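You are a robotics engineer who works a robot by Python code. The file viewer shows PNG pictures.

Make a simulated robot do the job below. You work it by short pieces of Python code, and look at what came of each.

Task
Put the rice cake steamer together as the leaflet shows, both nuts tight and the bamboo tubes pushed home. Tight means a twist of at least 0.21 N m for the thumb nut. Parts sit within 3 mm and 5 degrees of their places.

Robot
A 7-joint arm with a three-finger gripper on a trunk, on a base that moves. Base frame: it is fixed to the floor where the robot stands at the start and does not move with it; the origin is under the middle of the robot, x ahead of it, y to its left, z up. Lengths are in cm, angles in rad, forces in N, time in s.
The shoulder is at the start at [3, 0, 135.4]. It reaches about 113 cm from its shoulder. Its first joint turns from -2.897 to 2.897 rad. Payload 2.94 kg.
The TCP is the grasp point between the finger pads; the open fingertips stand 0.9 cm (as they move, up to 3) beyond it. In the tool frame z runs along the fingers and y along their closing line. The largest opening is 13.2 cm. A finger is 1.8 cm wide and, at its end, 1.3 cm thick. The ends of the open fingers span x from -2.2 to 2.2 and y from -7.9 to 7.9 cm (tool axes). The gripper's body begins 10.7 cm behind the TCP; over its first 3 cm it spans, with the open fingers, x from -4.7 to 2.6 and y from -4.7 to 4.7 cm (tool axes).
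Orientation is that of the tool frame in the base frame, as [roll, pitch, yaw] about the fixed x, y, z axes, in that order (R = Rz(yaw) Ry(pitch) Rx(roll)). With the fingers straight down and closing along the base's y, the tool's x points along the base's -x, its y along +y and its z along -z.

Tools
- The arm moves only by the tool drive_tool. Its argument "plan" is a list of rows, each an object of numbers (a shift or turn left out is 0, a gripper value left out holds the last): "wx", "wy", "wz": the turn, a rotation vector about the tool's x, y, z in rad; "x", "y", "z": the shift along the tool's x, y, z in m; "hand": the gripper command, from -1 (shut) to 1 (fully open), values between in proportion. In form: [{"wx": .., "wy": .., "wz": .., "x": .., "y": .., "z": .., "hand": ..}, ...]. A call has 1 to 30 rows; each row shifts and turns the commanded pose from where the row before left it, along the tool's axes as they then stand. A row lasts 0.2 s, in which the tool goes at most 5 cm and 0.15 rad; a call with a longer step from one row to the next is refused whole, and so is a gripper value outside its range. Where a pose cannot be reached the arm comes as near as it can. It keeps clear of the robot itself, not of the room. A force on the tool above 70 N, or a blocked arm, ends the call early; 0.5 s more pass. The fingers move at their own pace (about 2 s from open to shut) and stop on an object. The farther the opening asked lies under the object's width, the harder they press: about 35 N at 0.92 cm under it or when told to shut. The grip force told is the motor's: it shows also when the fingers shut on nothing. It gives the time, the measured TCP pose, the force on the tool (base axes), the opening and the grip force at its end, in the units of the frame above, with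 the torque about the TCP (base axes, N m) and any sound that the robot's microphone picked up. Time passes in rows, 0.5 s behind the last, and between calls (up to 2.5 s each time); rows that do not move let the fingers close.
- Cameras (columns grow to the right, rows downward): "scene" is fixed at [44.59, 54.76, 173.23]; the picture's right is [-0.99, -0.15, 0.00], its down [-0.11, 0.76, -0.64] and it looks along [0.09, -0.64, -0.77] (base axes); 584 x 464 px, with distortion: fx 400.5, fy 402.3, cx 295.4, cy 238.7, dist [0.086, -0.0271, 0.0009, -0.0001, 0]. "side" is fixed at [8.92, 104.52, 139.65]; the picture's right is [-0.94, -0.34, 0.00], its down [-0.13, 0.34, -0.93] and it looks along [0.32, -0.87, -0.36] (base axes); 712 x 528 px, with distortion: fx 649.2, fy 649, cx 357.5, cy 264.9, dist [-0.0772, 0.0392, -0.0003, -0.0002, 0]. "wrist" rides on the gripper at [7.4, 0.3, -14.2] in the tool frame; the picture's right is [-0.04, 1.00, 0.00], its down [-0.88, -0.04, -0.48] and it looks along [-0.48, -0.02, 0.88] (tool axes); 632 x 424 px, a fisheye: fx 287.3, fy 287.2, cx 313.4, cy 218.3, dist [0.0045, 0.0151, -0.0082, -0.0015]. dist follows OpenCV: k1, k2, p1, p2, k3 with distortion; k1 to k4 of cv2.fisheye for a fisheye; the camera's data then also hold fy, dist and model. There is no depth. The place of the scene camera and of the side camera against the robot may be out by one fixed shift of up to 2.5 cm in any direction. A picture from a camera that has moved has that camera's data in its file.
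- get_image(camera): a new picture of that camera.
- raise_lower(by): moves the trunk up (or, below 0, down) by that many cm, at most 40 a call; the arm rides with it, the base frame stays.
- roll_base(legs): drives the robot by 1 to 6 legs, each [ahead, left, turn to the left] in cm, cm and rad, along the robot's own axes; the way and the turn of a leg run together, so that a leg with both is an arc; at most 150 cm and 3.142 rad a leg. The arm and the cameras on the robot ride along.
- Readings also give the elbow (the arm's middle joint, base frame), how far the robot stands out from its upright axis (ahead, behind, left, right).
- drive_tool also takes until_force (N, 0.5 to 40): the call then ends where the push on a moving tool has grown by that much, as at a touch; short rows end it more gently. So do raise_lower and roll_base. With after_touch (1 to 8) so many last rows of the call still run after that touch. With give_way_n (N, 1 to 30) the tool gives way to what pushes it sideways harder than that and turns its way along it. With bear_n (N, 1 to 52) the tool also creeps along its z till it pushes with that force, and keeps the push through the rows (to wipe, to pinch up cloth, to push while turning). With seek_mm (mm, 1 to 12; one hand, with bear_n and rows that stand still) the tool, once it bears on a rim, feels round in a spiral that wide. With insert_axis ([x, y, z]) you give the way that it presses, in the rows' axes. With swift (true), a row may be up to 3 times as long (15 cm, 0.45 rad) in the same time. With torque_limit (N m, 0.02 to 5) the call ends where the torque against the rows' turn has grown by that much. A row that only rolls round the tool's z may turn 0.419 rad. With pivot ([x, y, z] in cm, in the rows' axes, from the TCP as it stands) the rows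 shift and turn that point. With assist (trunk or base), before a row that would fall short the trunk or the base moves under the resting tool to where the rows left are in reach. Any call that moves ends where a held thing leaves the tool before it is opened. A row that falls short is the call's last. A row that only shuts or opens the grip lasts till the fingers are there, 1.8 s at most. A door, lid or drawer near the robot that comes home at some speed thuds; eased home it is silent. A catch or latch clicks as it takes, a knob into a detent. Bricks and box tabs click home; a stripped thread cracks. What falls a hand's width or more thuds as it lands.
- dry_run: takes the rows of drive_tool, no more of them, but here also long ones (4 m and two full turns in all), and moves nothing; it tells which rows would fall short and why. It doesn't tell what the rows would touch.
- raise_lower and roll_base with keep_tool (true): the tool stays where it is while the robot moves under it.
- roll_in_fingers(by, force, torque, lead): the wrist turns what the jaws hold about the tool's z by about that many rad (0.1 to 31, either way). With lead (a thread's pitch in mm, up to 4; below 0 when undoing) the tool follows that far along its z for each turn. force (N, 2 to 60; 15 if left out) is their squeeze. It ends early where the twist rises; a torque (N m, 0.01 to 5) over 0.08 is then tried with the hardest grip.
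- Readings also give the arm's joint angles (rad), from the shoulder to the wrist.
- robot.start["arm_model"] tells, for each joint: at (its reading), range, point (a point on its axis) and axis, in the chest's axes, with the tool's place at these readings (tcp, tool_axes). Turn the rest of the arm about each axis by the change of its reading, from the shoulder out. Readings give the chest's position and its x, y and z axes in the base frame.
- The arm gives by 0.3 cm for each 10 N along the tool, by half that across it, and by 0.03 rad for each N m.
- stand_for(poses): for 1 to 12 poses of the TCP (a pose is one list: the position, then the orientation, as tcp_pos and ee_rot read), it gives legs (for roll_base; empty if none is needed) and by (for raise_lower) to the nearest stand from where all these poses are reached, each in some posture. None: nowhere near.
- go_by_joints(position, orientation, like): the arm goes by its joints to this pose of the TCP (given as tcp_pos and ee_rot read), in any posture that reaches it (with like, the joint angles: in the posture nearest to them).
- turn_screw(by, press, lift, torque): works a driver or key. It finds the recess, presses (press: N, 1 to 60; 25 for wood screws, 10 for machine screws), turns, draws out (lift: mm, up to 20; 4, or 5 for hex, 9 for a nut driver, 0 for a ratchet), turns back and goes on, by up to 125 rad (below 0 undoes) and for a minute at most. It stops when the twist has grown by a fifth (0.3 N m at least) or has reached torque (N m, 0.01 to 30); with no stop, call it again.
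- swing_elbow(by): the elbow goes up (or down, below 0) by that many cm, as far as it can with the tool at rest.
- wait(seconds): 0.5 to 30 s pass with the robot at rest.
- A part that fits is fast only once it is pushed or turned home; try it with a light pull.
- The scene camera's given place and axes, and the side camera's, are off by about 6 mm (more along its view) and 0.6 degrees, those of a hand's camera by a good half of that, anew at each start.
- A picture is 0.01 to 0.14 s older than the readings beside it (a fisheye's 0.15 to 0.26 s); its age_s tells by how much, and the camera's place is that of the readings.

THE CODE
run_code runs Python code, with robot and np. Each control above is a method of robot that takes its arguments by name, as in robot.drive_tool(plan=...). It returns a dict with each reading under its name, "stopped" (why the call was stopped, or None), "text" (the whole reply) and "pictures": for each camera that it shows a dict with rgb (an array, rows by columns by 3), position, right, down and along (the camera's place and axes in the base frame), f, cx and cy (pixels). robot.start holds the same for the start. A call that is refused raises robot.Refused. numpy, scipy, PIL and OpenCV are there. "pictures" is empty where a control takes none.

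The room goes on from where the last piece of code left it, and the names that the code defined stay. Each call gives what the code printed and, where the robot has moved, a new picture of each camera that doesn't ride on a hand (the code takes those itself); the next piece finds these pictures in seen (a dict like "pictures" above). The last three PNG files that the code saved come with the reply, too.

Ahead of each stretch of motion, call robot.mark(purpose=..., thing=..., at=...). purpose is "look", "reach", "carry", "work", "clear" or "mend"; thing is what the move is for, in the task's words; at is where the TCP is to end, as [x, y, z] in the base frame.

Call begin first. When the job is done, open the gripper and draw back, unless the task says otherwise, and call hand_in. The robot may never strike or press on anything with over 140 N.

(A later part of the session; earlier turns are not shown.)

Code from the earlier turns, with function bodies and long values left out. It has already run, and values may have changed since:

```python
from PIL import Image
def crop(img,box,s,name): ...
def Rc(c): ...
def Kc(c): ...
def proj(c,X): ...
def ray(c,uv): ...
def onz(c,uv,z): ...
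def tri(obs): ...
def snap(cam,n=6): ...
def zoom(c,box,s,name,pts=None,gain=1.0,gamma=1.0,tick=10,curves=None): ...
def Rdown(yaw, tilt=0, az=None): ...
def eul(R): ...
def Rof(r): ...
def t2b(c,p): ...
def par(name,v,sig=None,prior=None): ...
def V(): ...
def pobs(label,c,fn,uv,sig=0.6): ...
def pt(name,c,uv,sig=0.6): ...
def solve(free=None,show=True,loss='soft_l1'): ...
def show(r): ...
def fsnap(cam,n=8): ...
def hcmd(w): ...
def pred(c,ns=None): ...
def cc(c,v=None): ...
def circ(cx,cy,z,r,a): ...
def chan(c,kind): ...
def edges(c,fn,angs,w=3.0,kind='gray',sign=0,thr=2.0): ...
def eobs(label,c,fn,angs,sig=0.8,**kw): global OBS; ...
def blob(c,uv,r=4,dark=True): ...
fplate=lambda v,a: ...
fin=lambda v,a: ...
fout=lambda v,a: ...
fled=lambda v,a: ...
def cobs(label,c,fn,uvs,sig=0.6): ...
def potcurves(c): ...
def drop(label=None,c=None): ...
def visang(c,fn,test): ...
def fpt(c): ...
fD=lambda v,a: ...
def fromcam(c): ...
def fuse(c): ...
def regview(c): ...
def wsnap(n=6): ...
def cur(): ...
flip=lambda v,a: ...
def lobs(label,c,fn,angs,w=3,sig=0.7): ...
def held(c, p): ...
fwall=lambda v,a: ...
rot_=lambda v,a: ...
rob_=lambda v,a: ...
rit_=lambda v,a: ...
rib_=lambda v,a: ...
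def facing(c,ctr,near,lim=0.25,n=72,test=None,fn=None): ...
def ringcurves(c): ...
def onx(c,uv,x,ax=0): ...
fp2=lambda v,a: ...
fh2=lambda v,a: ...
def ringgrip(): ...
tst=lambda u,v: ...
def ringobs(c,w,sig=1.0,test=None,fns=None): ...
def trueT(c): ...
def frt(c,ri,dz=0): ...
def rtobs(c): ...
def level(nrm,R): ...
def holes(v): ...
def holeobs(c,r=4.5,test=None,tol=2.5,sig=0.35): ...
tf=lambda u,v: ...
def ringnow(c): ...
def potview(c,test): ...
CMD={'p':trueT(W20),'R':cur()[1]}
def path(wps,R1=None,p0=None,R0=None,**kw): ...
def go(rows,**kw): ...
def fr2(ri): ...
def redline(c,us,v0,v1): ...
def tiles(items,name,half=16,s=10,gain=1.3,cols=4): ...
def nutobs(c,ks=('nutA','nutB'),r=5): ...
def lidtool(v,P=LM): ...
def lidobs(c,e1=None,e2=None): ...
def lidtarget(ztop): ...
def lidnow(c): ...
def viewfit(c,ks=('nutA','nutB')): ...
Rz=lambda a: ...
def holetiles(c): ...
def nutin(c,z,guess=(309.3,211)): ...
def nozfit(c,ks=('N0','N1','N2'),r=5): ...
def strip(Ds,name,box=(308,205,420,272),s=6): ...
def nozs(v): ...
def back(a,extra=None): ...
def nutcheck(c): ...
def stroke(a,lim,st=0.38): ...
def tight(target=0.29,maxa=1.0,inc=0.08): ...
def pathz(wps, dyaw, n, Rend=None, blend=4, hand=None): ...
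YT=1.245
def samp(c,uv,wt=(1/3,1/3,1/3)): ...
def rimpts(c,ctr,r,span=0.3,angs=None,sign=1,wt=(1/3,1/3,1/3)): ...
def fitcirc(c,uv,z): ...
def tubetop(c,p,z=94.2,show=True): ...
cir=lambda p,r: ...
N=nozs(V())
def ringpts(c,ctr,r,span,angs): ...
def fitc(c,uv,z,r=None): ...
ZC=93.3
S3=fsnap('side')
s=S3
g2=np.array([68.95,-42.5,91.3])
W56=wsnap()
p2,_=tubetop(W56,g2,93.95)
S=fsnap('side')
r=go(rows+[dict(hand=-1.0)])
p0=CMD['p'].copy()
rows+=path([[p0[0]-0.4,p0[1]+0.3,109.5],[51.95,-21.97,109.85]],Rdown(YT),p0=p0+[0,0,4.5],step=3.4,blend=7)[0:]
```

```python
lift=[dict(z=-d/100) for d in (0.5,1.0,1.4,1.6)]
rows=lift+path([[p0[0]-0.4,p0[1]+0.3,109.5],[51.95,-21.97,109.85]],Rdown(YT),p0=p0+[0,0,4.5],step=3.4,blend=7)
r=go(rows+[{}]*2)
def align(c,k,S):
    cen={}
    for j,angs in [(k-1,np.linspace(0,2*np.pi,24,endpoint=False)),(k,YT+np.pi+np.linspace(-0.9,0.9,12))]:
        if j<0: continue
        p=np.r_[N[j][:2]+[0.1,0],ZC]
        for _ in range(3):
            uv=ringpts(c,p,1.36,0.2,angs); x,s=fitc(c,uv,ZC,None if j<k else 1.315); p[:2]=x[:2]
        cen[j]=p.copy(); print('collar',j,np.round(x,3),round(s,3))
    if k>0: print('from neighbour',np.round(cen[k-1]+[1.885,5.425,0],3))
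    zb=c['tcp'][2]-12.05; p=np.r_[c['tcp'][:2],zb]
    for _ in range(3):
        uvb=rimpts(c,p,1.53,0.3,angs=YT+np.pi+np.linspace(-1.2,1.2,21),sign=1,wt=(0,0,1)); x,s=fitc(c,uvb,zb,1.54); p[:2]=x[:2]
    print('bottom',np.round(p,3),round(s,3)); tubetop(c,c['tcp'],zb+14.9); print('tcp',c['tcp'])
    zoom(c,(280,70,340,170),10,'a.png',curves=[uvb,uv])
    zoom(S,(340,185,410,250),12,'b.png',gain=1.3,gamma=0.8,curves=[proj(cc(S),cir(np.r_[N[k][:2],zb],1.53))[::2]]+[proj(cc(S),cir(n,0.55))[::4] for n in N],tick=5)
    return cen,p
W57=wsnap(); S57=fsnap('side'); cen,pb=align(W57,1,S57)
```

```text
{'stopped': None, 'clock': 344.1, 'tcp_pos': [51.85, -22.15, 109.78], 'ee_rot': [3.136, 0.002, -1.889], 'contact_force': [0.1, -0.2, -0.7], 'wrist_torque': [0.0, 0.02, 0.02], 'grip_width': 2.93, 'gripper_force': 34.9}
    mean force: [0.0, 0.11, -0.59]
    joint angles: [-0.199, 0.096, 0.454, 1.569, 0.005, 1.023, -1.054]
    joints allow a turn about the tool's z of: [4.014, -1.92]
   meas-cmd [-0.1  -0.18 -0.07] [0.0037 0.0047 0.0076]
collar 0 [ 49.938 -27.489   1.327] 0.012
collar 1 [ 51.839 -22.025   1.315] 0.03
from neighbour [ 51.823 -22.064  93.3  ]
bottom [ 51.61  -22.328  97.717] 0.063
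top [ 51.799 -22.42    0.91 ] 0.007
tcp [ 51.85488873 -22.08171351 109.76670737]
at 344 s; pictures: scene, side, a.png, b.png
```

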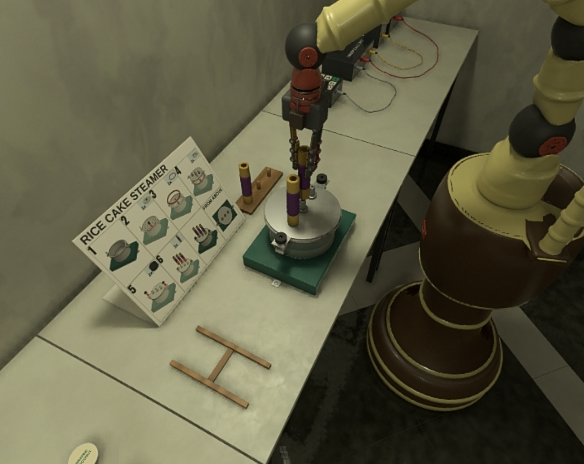

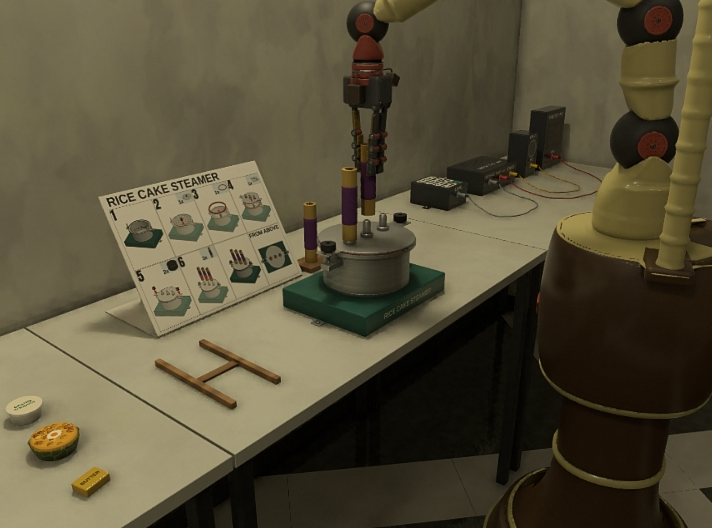

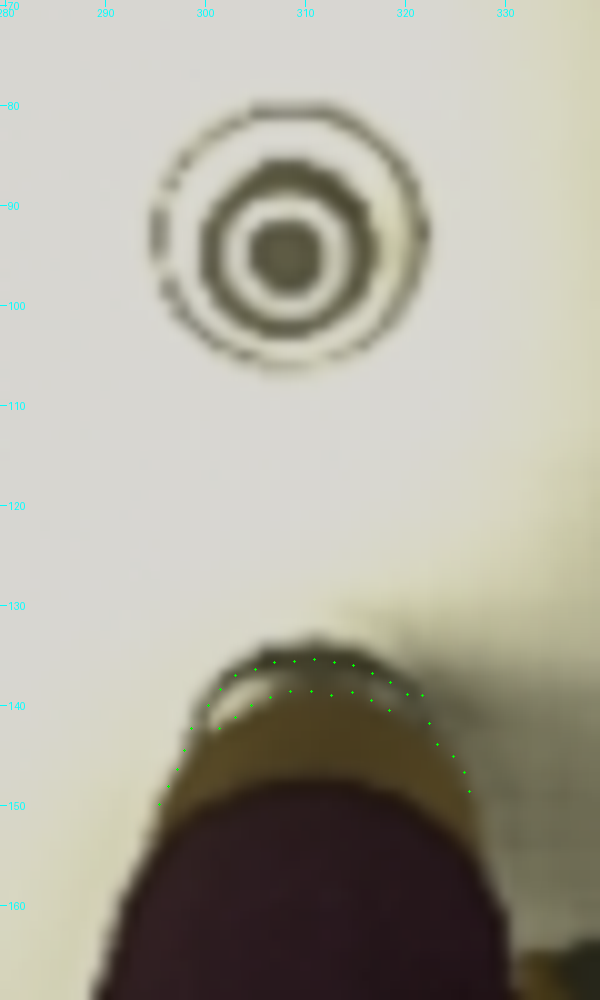

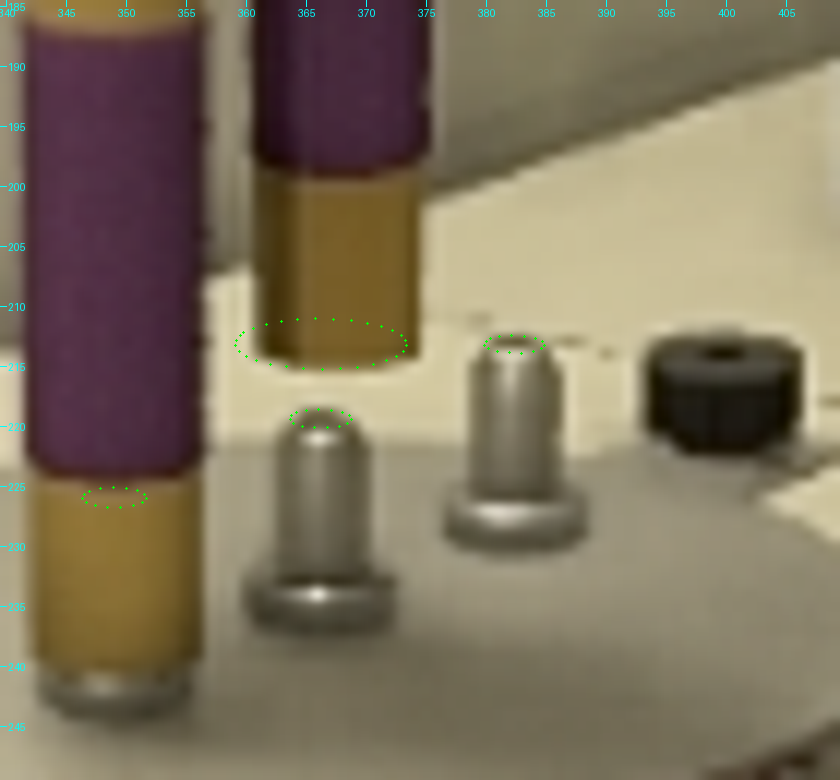

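```python
robot.mark(purpose='work',thing='bamboo tube',at=[52.0,-21.85,105.5])
rows=path([[0.2,0.25,-0.6]],p0=np.zeros(3),step=0.4,ease=False)+[dict(z=0.004)]*12
r=go(rows,until_force=8)
S=fsnap('side'); zoom(S,(325,190,405,255),11,'b.png',gain=1.3,gamma=0.8,tick=5)
```

```text
{'stopped': "stopped in row 14: the force on the tool changed by as much as was asked; the commanded pose now lies on the row's line, as far along as the tool got", 'clock': 347.4, 'tcp_pos': [52.02, -21.95, 105.64], 'ee_rot': [3.14, -0.004, -1.89], 'contact_force': [-2.2, 1.6, 2.8], 'wrist_torque': [0.02, 0.03, -0.03], 'grip_width': 2.93, 'gripper_force': 35.0}
    joint angles: [-0.206, 0.129, 0.49, 1.578, -0.002, 0.946, -1.044]
    joints allow a turn about the tool's z of: [4.014, -1.92]
    heard: snap
    stopped in row 14: the force on the tool changed by as much as was asked; the commanded pose now lies on the row's line, as far along as the tool got
at 347 s; pictures: scene, side, b.png
```

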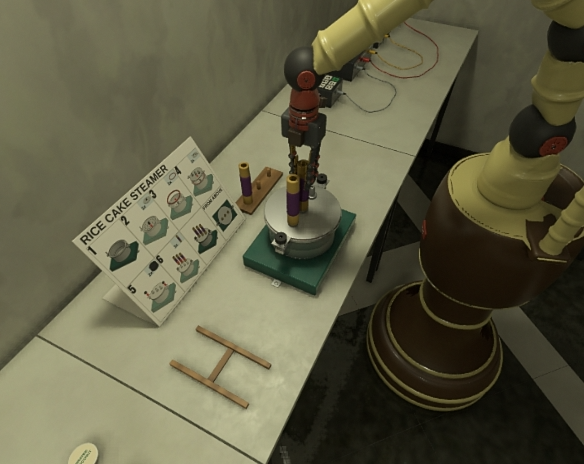

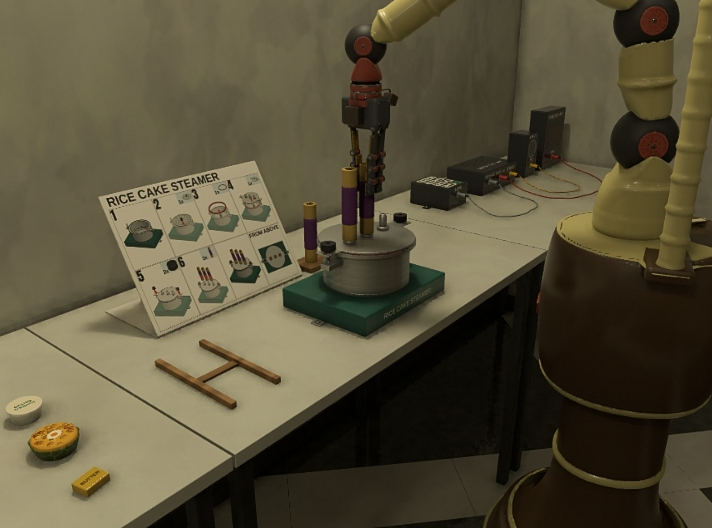

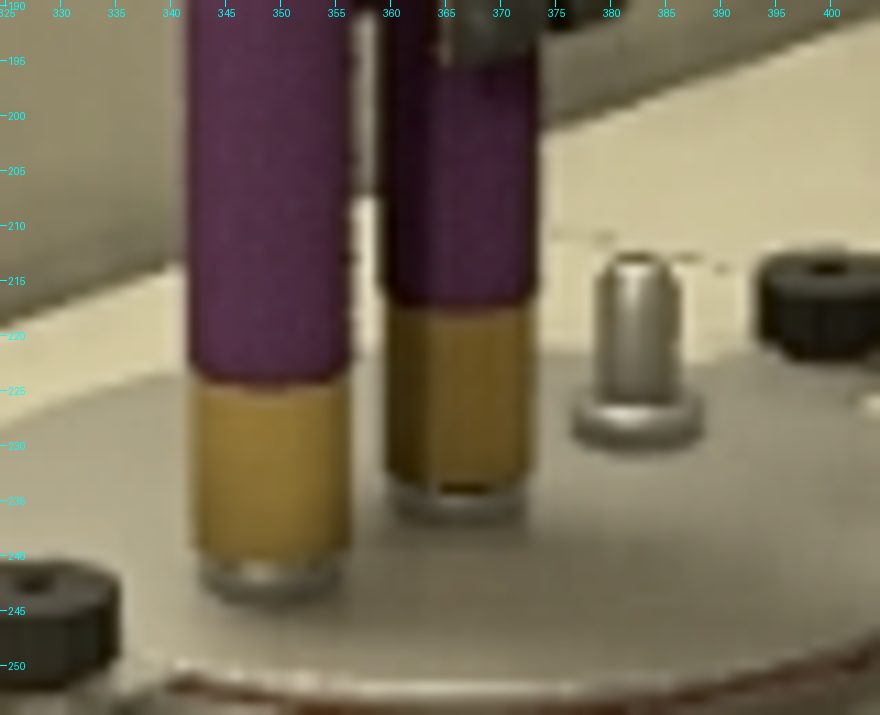

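```python
robot.mark(purpose='clear',thing='bamboo tube',at=[52.0,-21.9,113.5])
r=go([dict(hand=hcmd(5.0))])
p0=CMD['p'].copy(); off=cur()[0]-p0; g3=np.array([71.4,-35.68,91.25])-0.5*off
robot.mark(purpose='reach',thing='bamboo tube',at=[71.4,-35.7,91.2])
rows=path([[p0[0],p0[1],114.5],[59.5,-27.2,114.2],[g3[0],g3[1],102.0],g3],Rdown(YT),step=3.2,blend=2.5)
print(len(rows))
r=go(rows+[{}])
W58=wsnap(); zoom(W58,(220,110,400,330),4,'a.png',gain=1.4,gamma=.8)
p3,_=tubetop(W58,g3,W58['tcp'][2]+2.8); print('tube-tcp',np.round(p3-W58['tcp'],2),W58['tcp'])
S=fsnap('side'); zoom(S,(290,150,420,280),7,'b.png',gain=1.3,gamma=0.8)
```

```text
{'stopped': None, 'clock': 349.2, 'tcp_pos': [52.07, -21.96, 105.68], 'ee_rot': [3.14, -0.004, -1.89], 'contact_force': [-0.5, 0.4, -0.8], 'wrist_torque': [0.0, -0.02, 0.01], 'grip_width': 5.01, 'gripper_force': 0.1}
    mean force: [-0.94, 0.22, -0.45]
    joint angles: [-0.206, 0.127, 0.49, 1.578, -0.003, 0.948, -1.04]
    joints allow a turn about the tool's z of: [4.014, -1.92]
   meas-cmd [ 0.05 -0.01  0.04] [0. 0. 0.]
17
{'stopped': None, 'clock': 353.1, 'tcp_pos': [71.21, -35.76, 91.28], 'ee_rot': [-3.141, 0.003, -1.9], 'contact_force': [0.0, 0.1, -0.5], 'wrist_torque': [-0.04, 0.01, -0.03], 'grip_width': 5.01, 'gripper_force': 0.1}
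    joint angles: [0.035, 0.712, 0.4, 1.065, 0.002, 0.956, -1.278]
    joints allow a turn about the tool's z of: [4.189, -1.745]
   meas-cmd [-0.17 -0.09  0.05] [ 0.0026 -0.0015 -0.0034]
top [ 71.327 -35.929   0.915] 0.006
tube-tcp [ 0.09 -0.27  2.8 ] [ 71.23809342 -35.66246489  91.30376192]
at 353 s; pictures: scene, side, a.png, b.png
```

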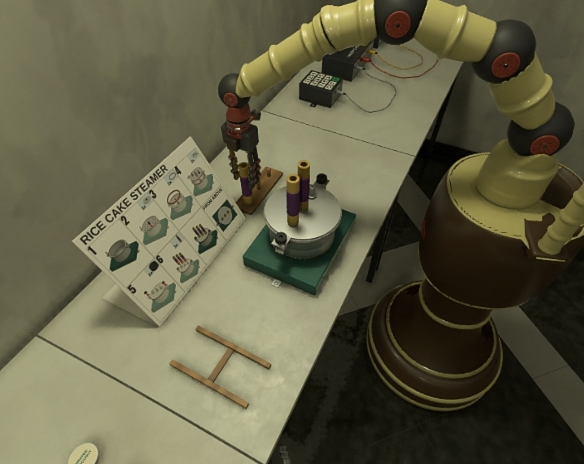

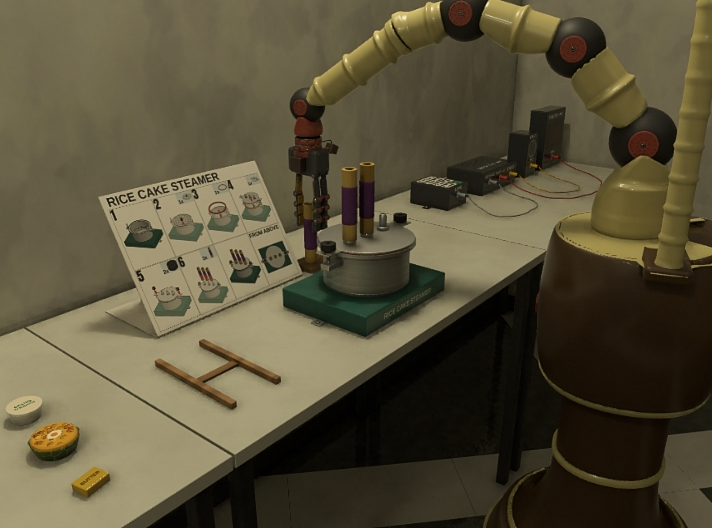

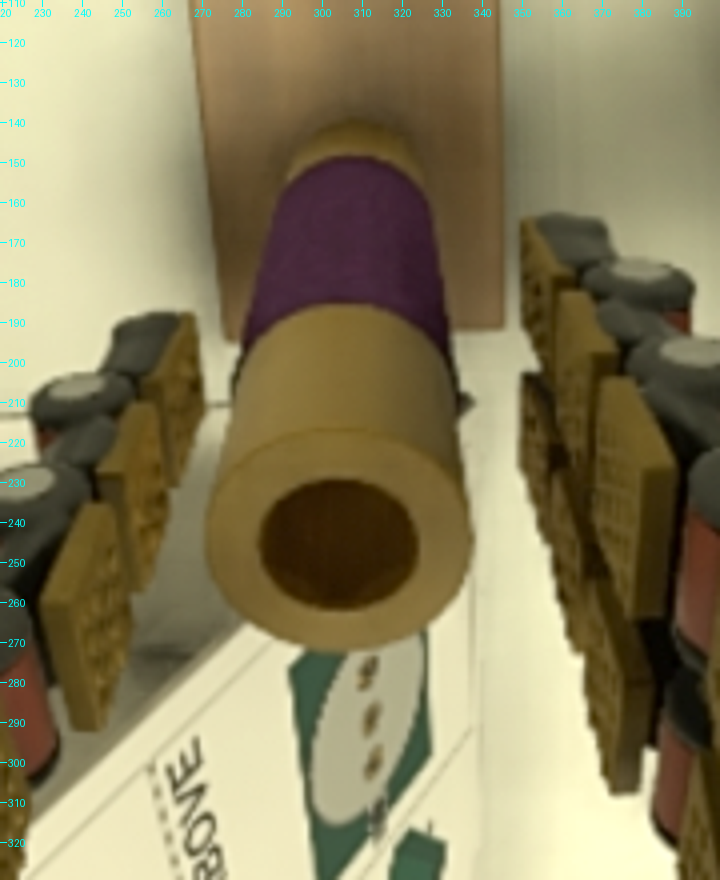

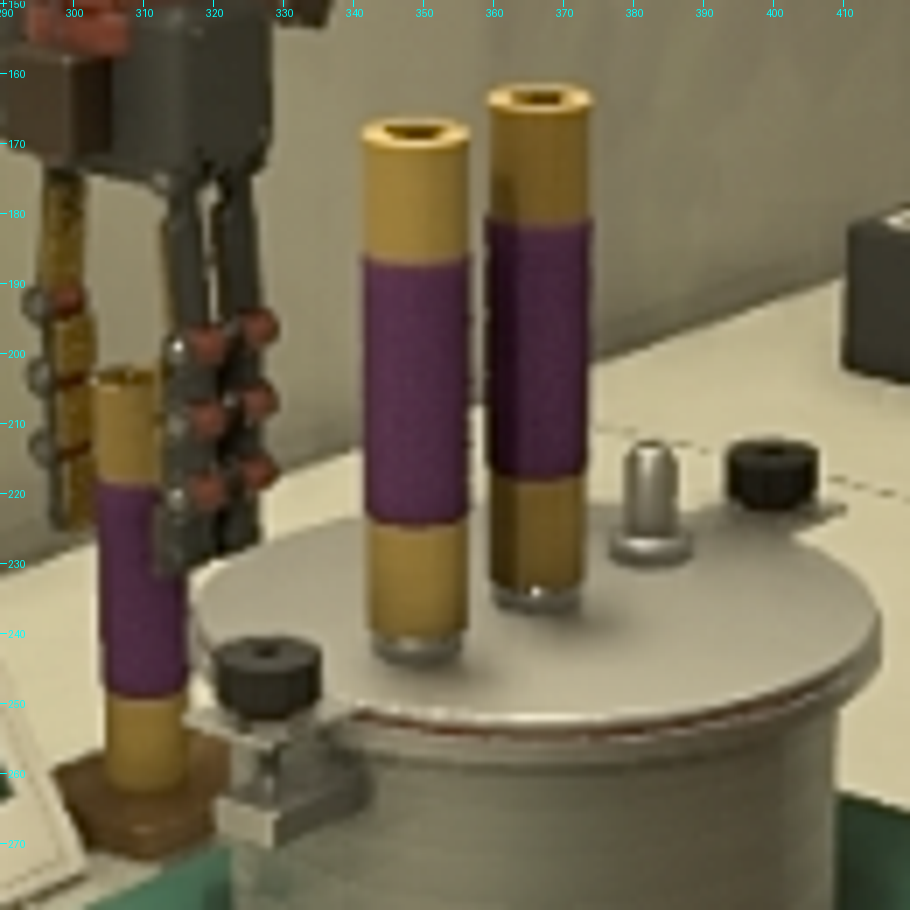

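```python
robot.mark(purpose='reach',thing='bamboo tube',at=[71.35,-35.9,91.3])
rows=path([[0.12,-0.21,0]],p0=np.zeros(3),step=0.25,ease=False,hand=hcmd(4.0))
r=go(rows+[dict(hand=-1.0)])
assert 2.7<r['grip_width']<3.2 and r['gripper_force']>25
robot.mark(purpose='carry',thing='bamboo tube',at=[50.0,-27.4,105.6])
p0=CMD['p'].copy()
rows=lift+path([[p0[0]-0.5,p0[1],109.5],[57.0,-32.0,109.9],[50.12,-27.38,109.8]],Rdown(YT),p0=p0+[0,0,4.5],step=3.2,blend=7)
r=go(rows+[{}]*2)
W59=wsnap(); S59=fsnap('side'); cen,pb=align(W59,0,S59)
zoom(W59,(200,0,420,300),4,'c.png')
```

```text
{'stopped': None, 'clock': 354.4, 'tcp_pos': [71.29, -35.94, 91.34], 'ee_rot': [3.14, -0.001, -1.901], 'contact_force': [0.3, 0.0, -0.9], 'wrist_torque': [0.01, 0.01, 0.0], 'grip_width': 2.91, 'gripper_force': 34.7}
    joint angles: [0.037, 0.721, 0.394, 1.054, 0.0, 0.967, -1.279]
    joints allow a turn about the tool's z of: [4.189, -1.745]
   meas-cmd [-0.2  -0.05  0.11] [-0.0004  0.0018 -0.0044]
{'stopped': None, 'clock': 358.3, 'tcp_pos': [49.9, -27.36, 109.87], 'ee_rot': [3.141, 0.003, -1.901], 'contact_force': [-1.3, -0.7, -0.7], 'wrist_torque': [0.03, 0.01, -0.01], 'grip_width': 2.91, 'gripper_force': 35.1}
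    mean force: [-0.54, 0.78, -0.62]
    joint angles: [-0.11, 0.028, 0.471, 1.639, 0.005, 0.997, -1.134]
    joints allow a turn about the tool's z of: [4.014, -1.745]
   meas-cmd [-0.22  0.02  0.07] [ 0.003  -0.0004 -0.0044]
collar 0 [ 49.797 -27.625   1.315] 0.017
bottom [ 49.895 -27.343  97.789] 0.08
top [ 49.974 -27.405   0.917] 0.01
tcp [ 49.96998169 -27.32546238 109.83945186]
at 358 s; pictures: scene, side, a.png, b.png, c.png
```

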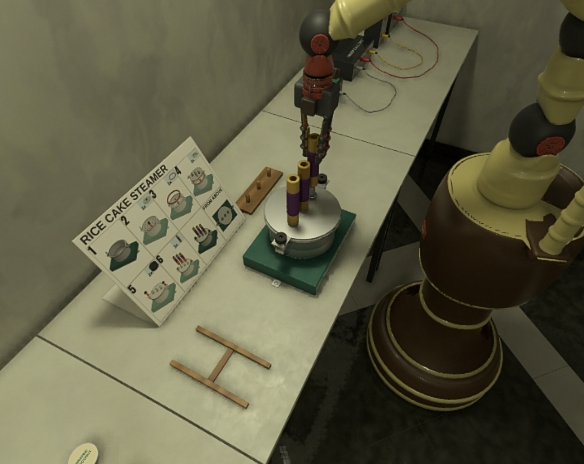

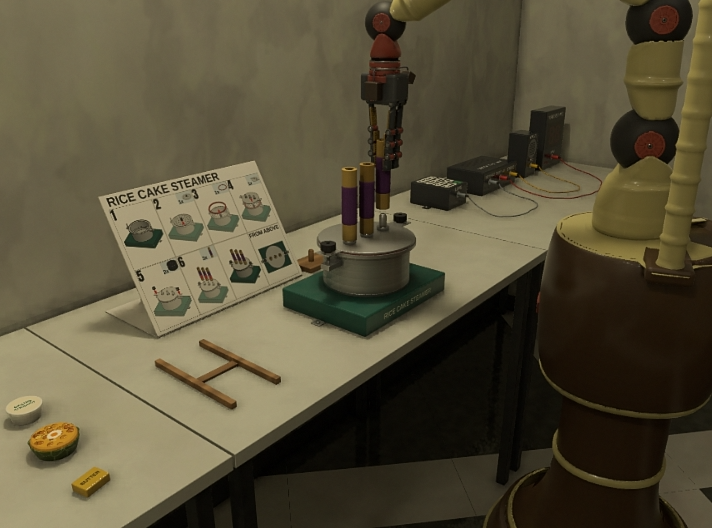

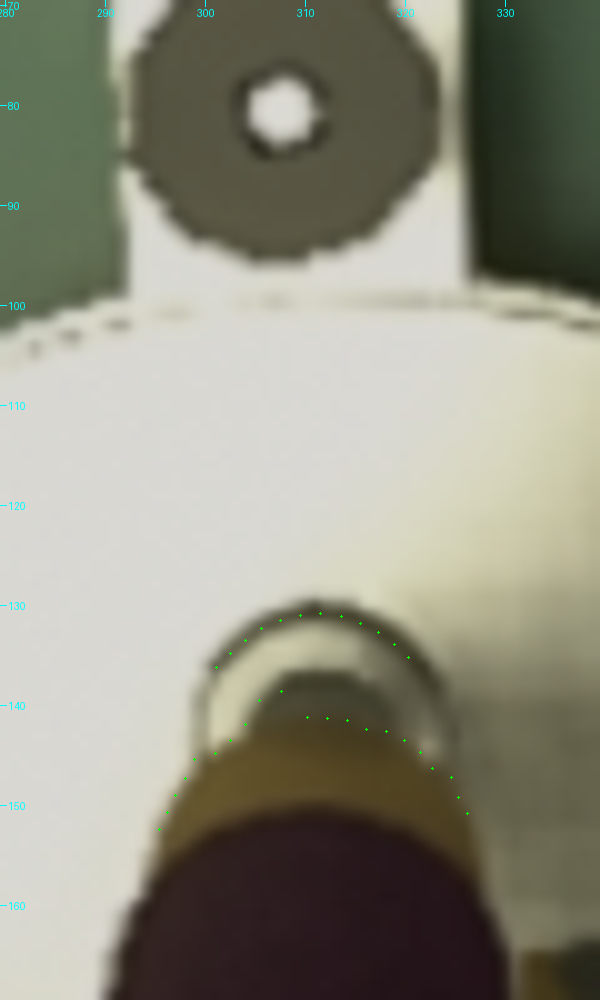

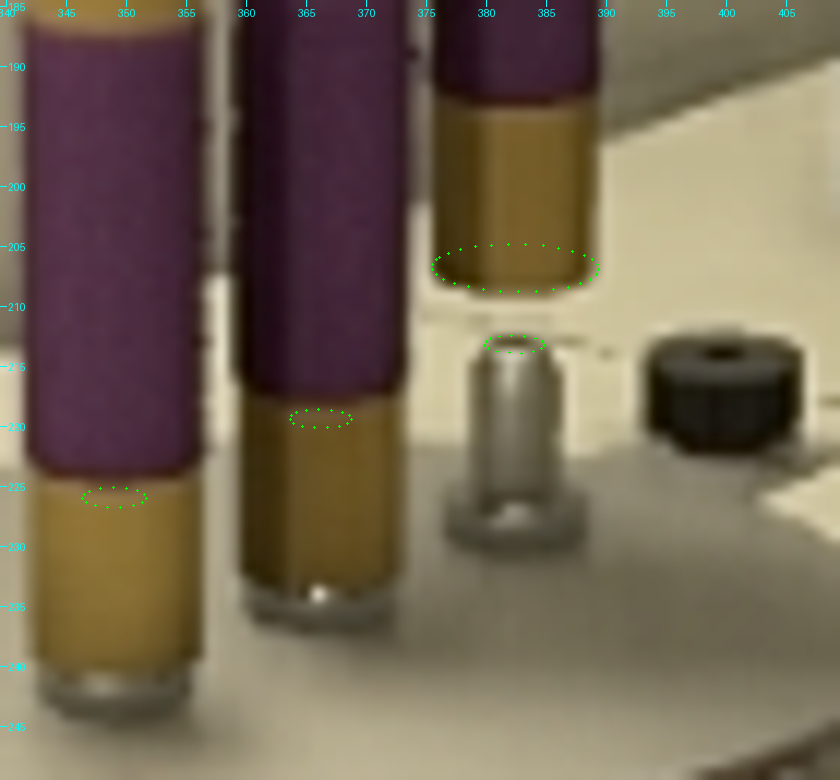

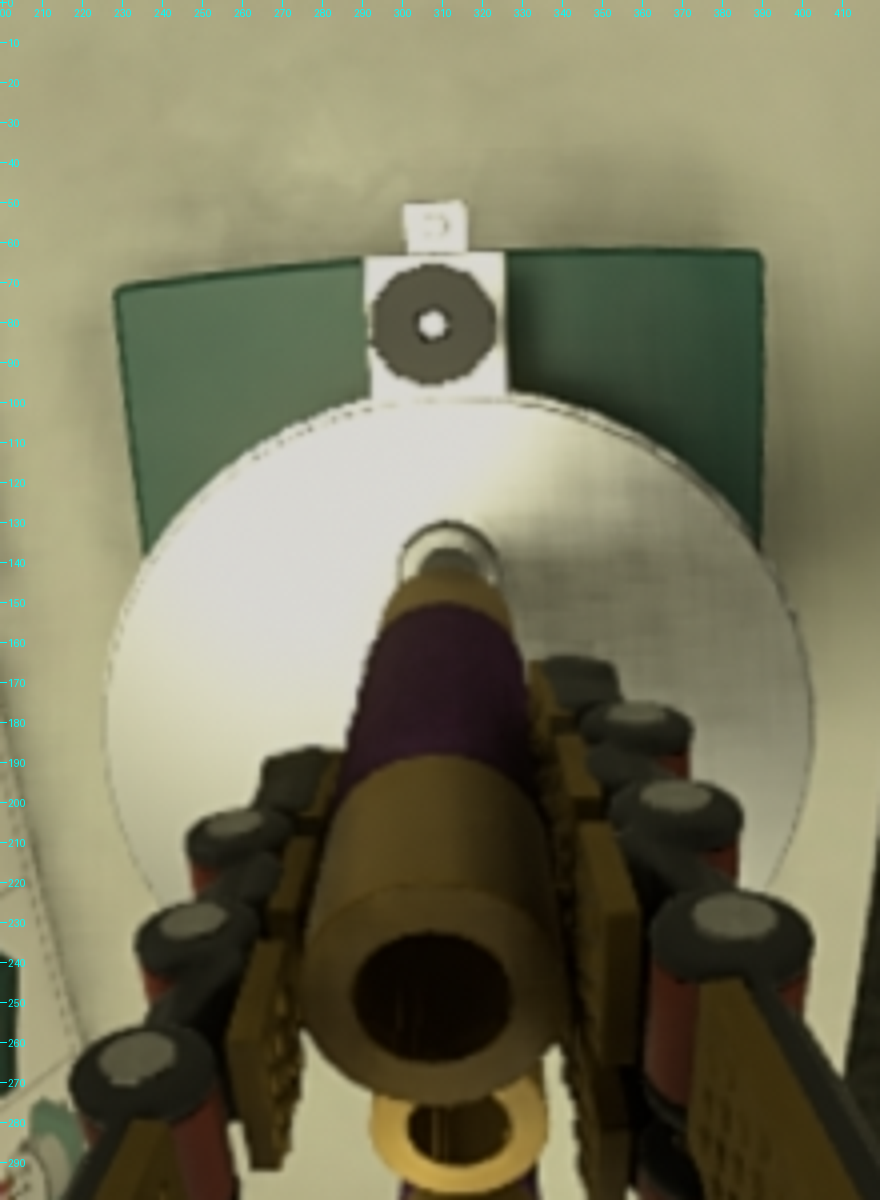

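```python
robot.mark(purpose='work',thing='bamboo tube',at=[49.9,-27.55,105.6])
rows=path([[-0.06,-0.23,-0.6]],p0=np.zeros(3),step=0.4,ease=False)+[dict(z=0.004)]*13
r=go(rows,until_force=8)
S=fsnap('side'); zoom(S,(325,190,415,255),10,'b.png',gain=1.3,gamma=0.8,tick=5)
```

```text
{'stopped': "stopped in row 14: the force on the tool changed by as much as was asked; the commanded pose now lies on the row's line, as far along as the tool got", 'clock': 361.6, 'tcp_pos': [49.78, -27.56, 105.58], 'ee_rot': [-3.141, 0.003, -1.901], 'contact_force': [-2.8, 0.9, 2.2], 'wrist_torque': [-0.06, -0.01, -0.05], 'grip_width': 2.91, 'gripper_force': 34.9}
    joint angles: [-0.106, 0.056, 0.515, 1.658, 0.003, 0.908, -1.136]
    joints allow a turn about the tool's z of: [4.014, -1.745]
    heard: snap
    stopped in row 14: the force on the tool changed by as much as was asked; the commanded pose now lies on the row's line, as far along as the tool got
at 362 s; pictures: scene, side, b.png
```

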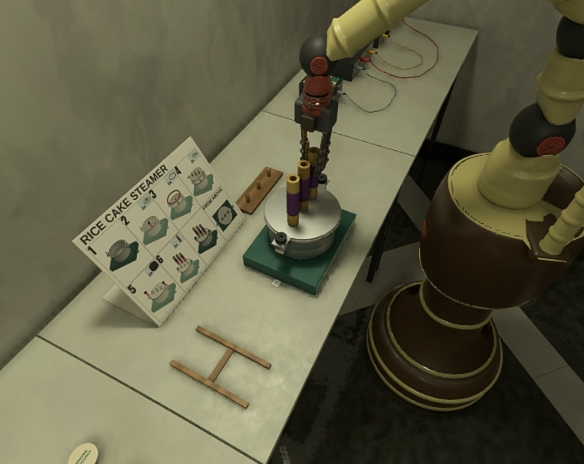

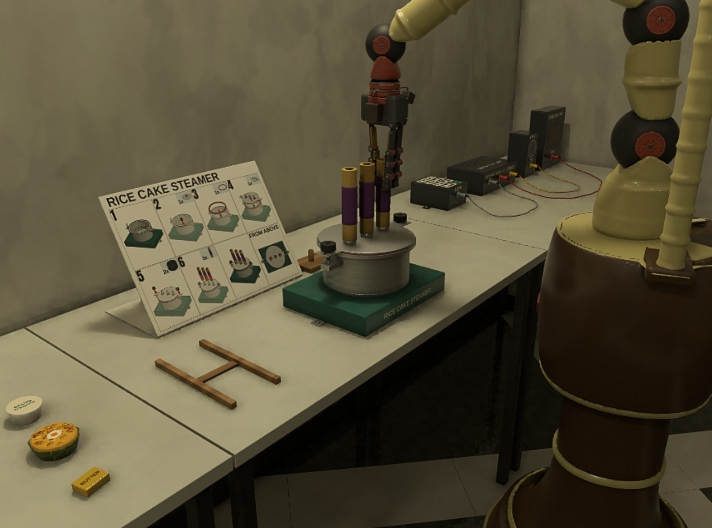

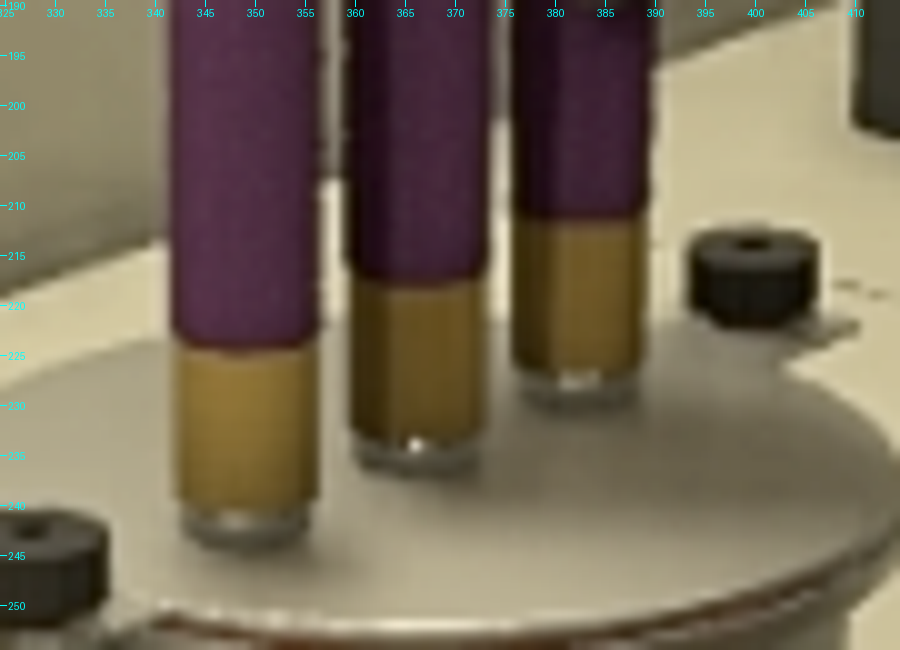

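```python
robot.mark(purpose='clear',thing='bamboo tube',at=[42.0,-40.0,122.0])
r=go([dict(hand=hcmd(5.0))])
p0=CMD['p'].copy()
rows=path([[p0[0],p0[1],117.0],[42.0,-40.0,122.0]],Rdown(YT),step=3.2,blend=3.5,hand=1.0,hfrom=0.55)
r=go(rows+[{}]*2)
W60=wsnap(); zoom(W60,(120,60,520,400),3,'a.png',gain=1.1,gamma=.9,tick=50)
S=fsnap('side'); zoom(S,(275,145,455,340),5,'b.png',gain=1.3,gamma=0.8,tick=20)
D=fsnap('scene'); zoom(D,(160,130,370,300),5,'c.png',gain=1.2,gamma=0.85,tick=20)
```

```text
{'stopped': None, 'clock': 362.4, 'tcp_pos': [49.97, -27.58, 105.53], 'ee_rot': [-3.141, 0.001, -1.901], 'contact_force': [-0.2, -0.6, 0.7], 'wrist_torque': [0.04, 0.01, 0.01], 'grip_width': 5.07, 'gripper_force': 0.0}
    mean force: [-1.04, 1.18, 1.15]
    joint angles: [-0.106, 0.054, 0.515, 1.658, 0.002, 0.908, -1.136]
    joints allow a turn about the tool's z of: [4.014, -1.745]
   meas-cmd [ 0.19 -0.02 -0.05] [-0.0019  0.0006  0.    ]
{'stopped': None, 'clock': 365.2, 'tcp_pos': [42.4, -39.92, 121.71], 'ee_rot': [-3.141, 0.005, -1.897], 'contact_force': [0.1, 0.9, -0.1], 'wrist_torque': [-0.01, 0.0, 0.0], 'grip_width': 13.22, 'gripper_force': 0.1}
    mean force: [-0.21, -0.04, -0.15]
    joint angles: [0.152, -0.18, 0.375, 1.716, 0.003, 1.225, -1.396]
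    joints allow a turn about the tool's z of: [4.363, -1.571]
   meas-cmd [ 0.4   0.08 -0.29] [ 0.0045 -0.0022 -0.0004]
at 365 s; pictures: scene, side, a.png, b.png, c.png
```

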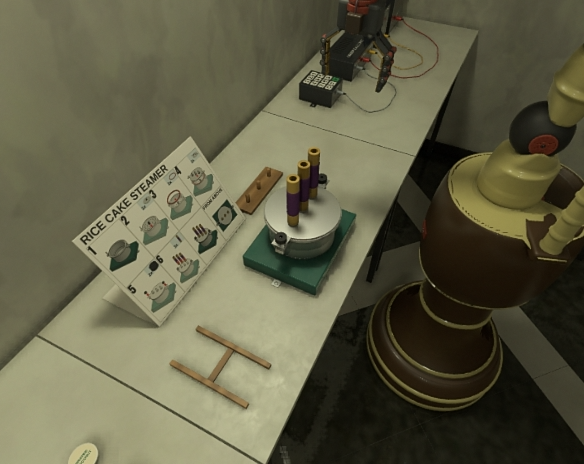

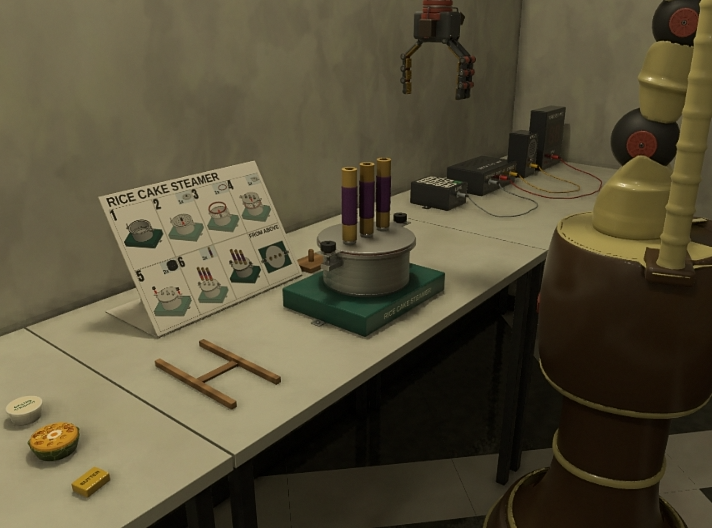

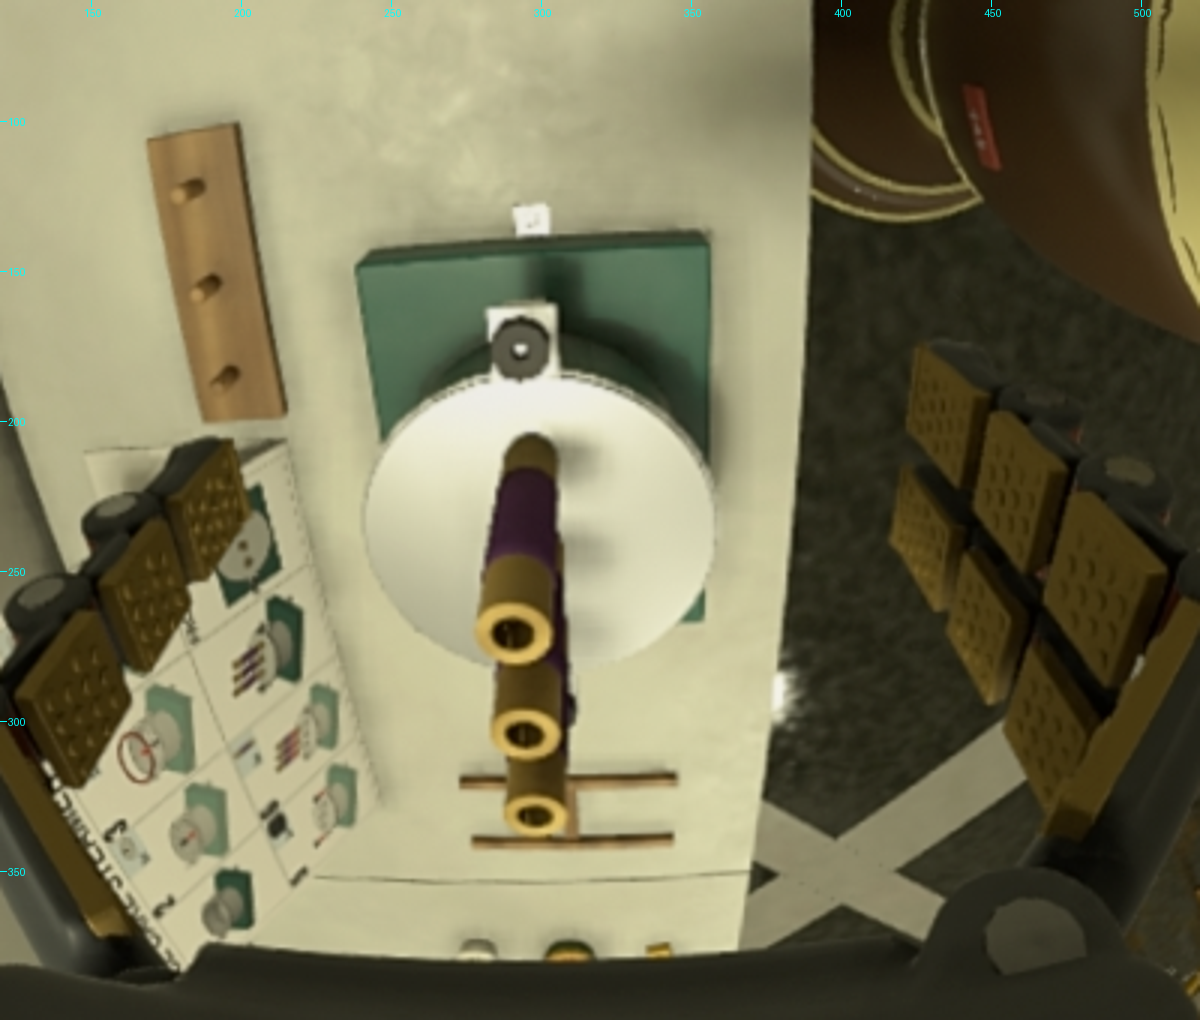

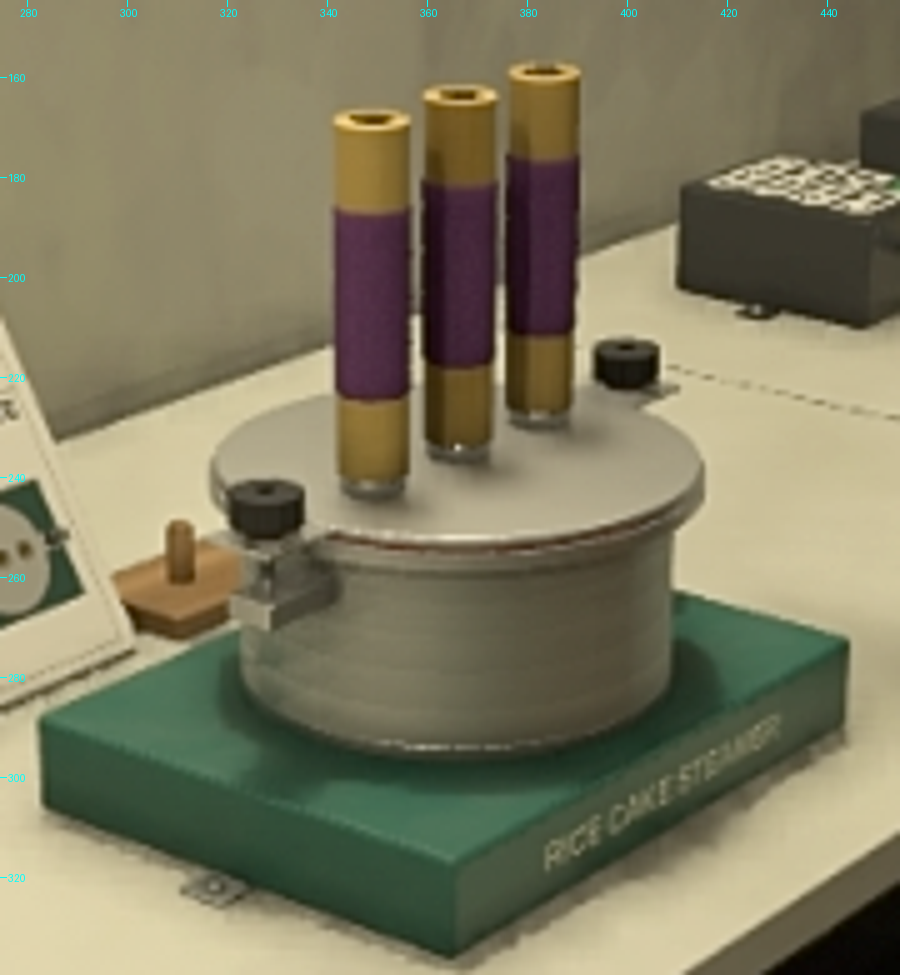

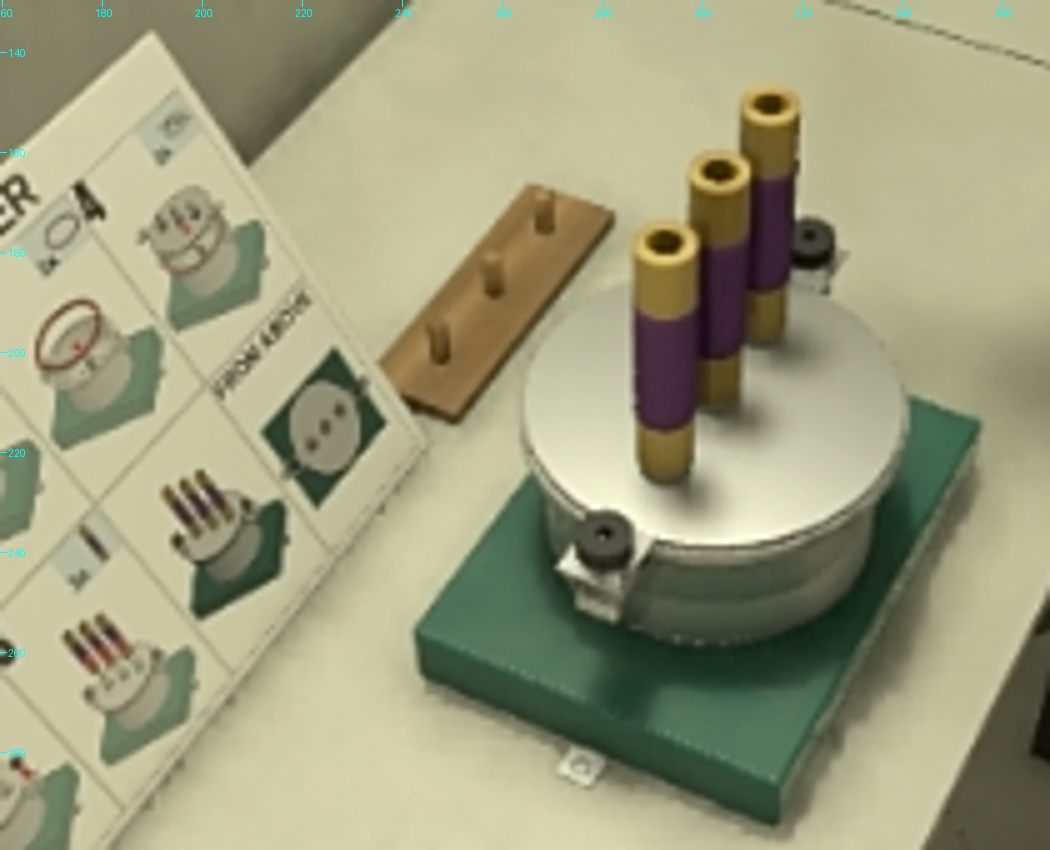

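```python
for k in range(3):
    p,uv=tubetop(W60,N[k],108.45,show=False); print(k,'top - nozzle xy',np.round(p[:2]-N[k][:2],2), 'r',np.round(fitcirc(W60,uv,108.45)[0][2],3))
zoom(S,(325,150,415,255),9,'a.png',gain=1.3,gamma=0.8,curves=[proj(cc(S),cir(np.r_[n[:2],z],1.53))[::3] for n in N for z in (93.5,108.5)])
a=robot.start['pictures']['scene']['rgb']; b=D['rgb']
Image.fromarray(np.hstack([a,np.asarray(b).astype(np.uint8)])).save('b.png')
Image.fromarray((0.5*a+0.5*np.asarray(b)).astype(np.uint8)).resize((1168,928)).save('c.png')
```

```text
0 top - nozzle xy [0.12 0.02] r 0.864
1 top - nozzle xy [ 0.13 -0.01] r 0.859
2 top - nozzle xy [ 0.13 -0.06] r 0.87
at 365 s; pictures: a.png, b.png, c.png
```

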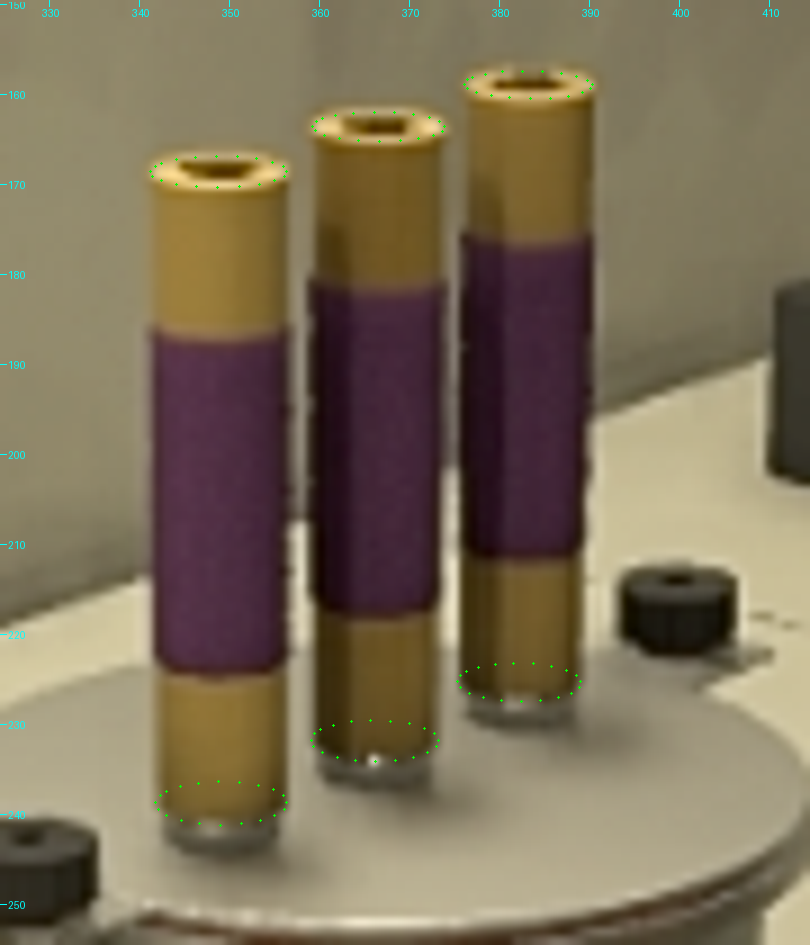

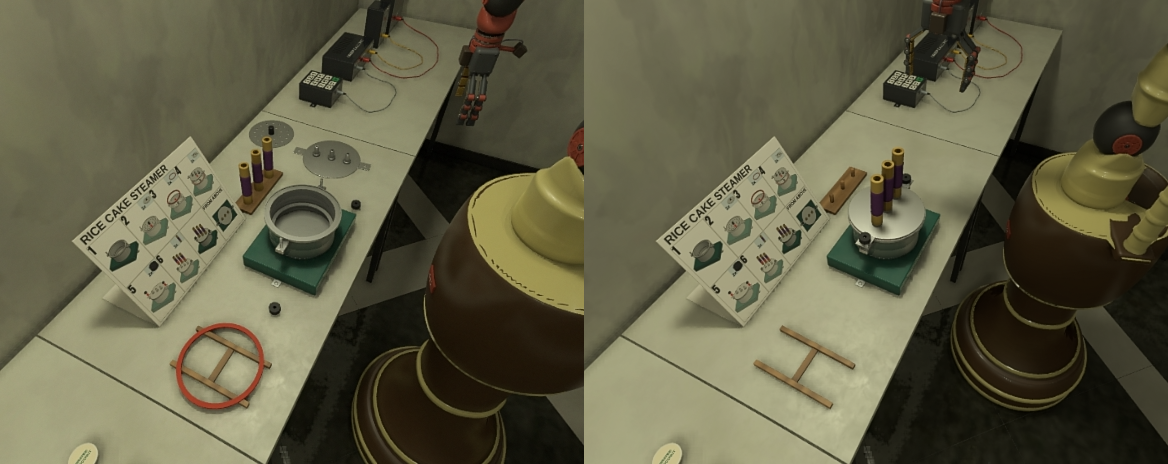

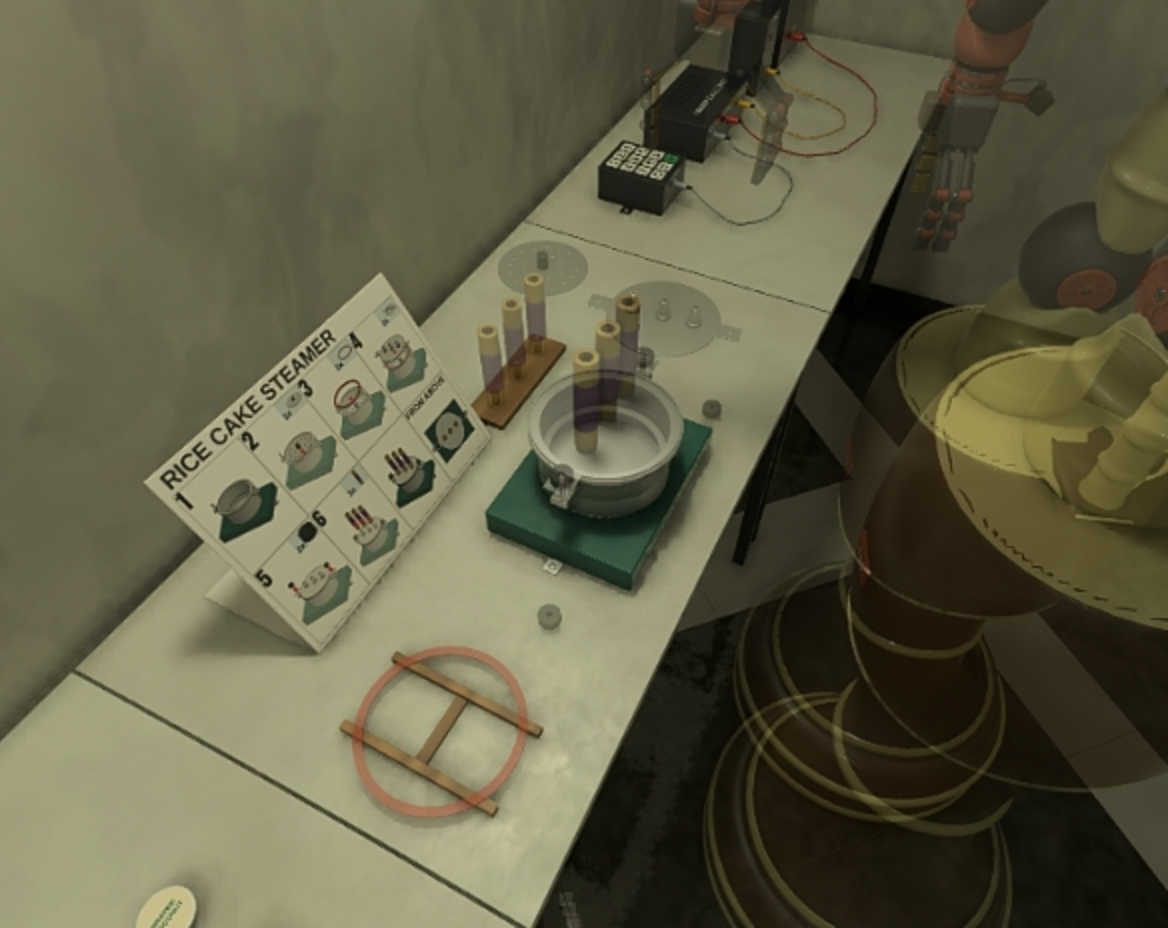

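Request:
hand_in()

```text
Handed in.
```

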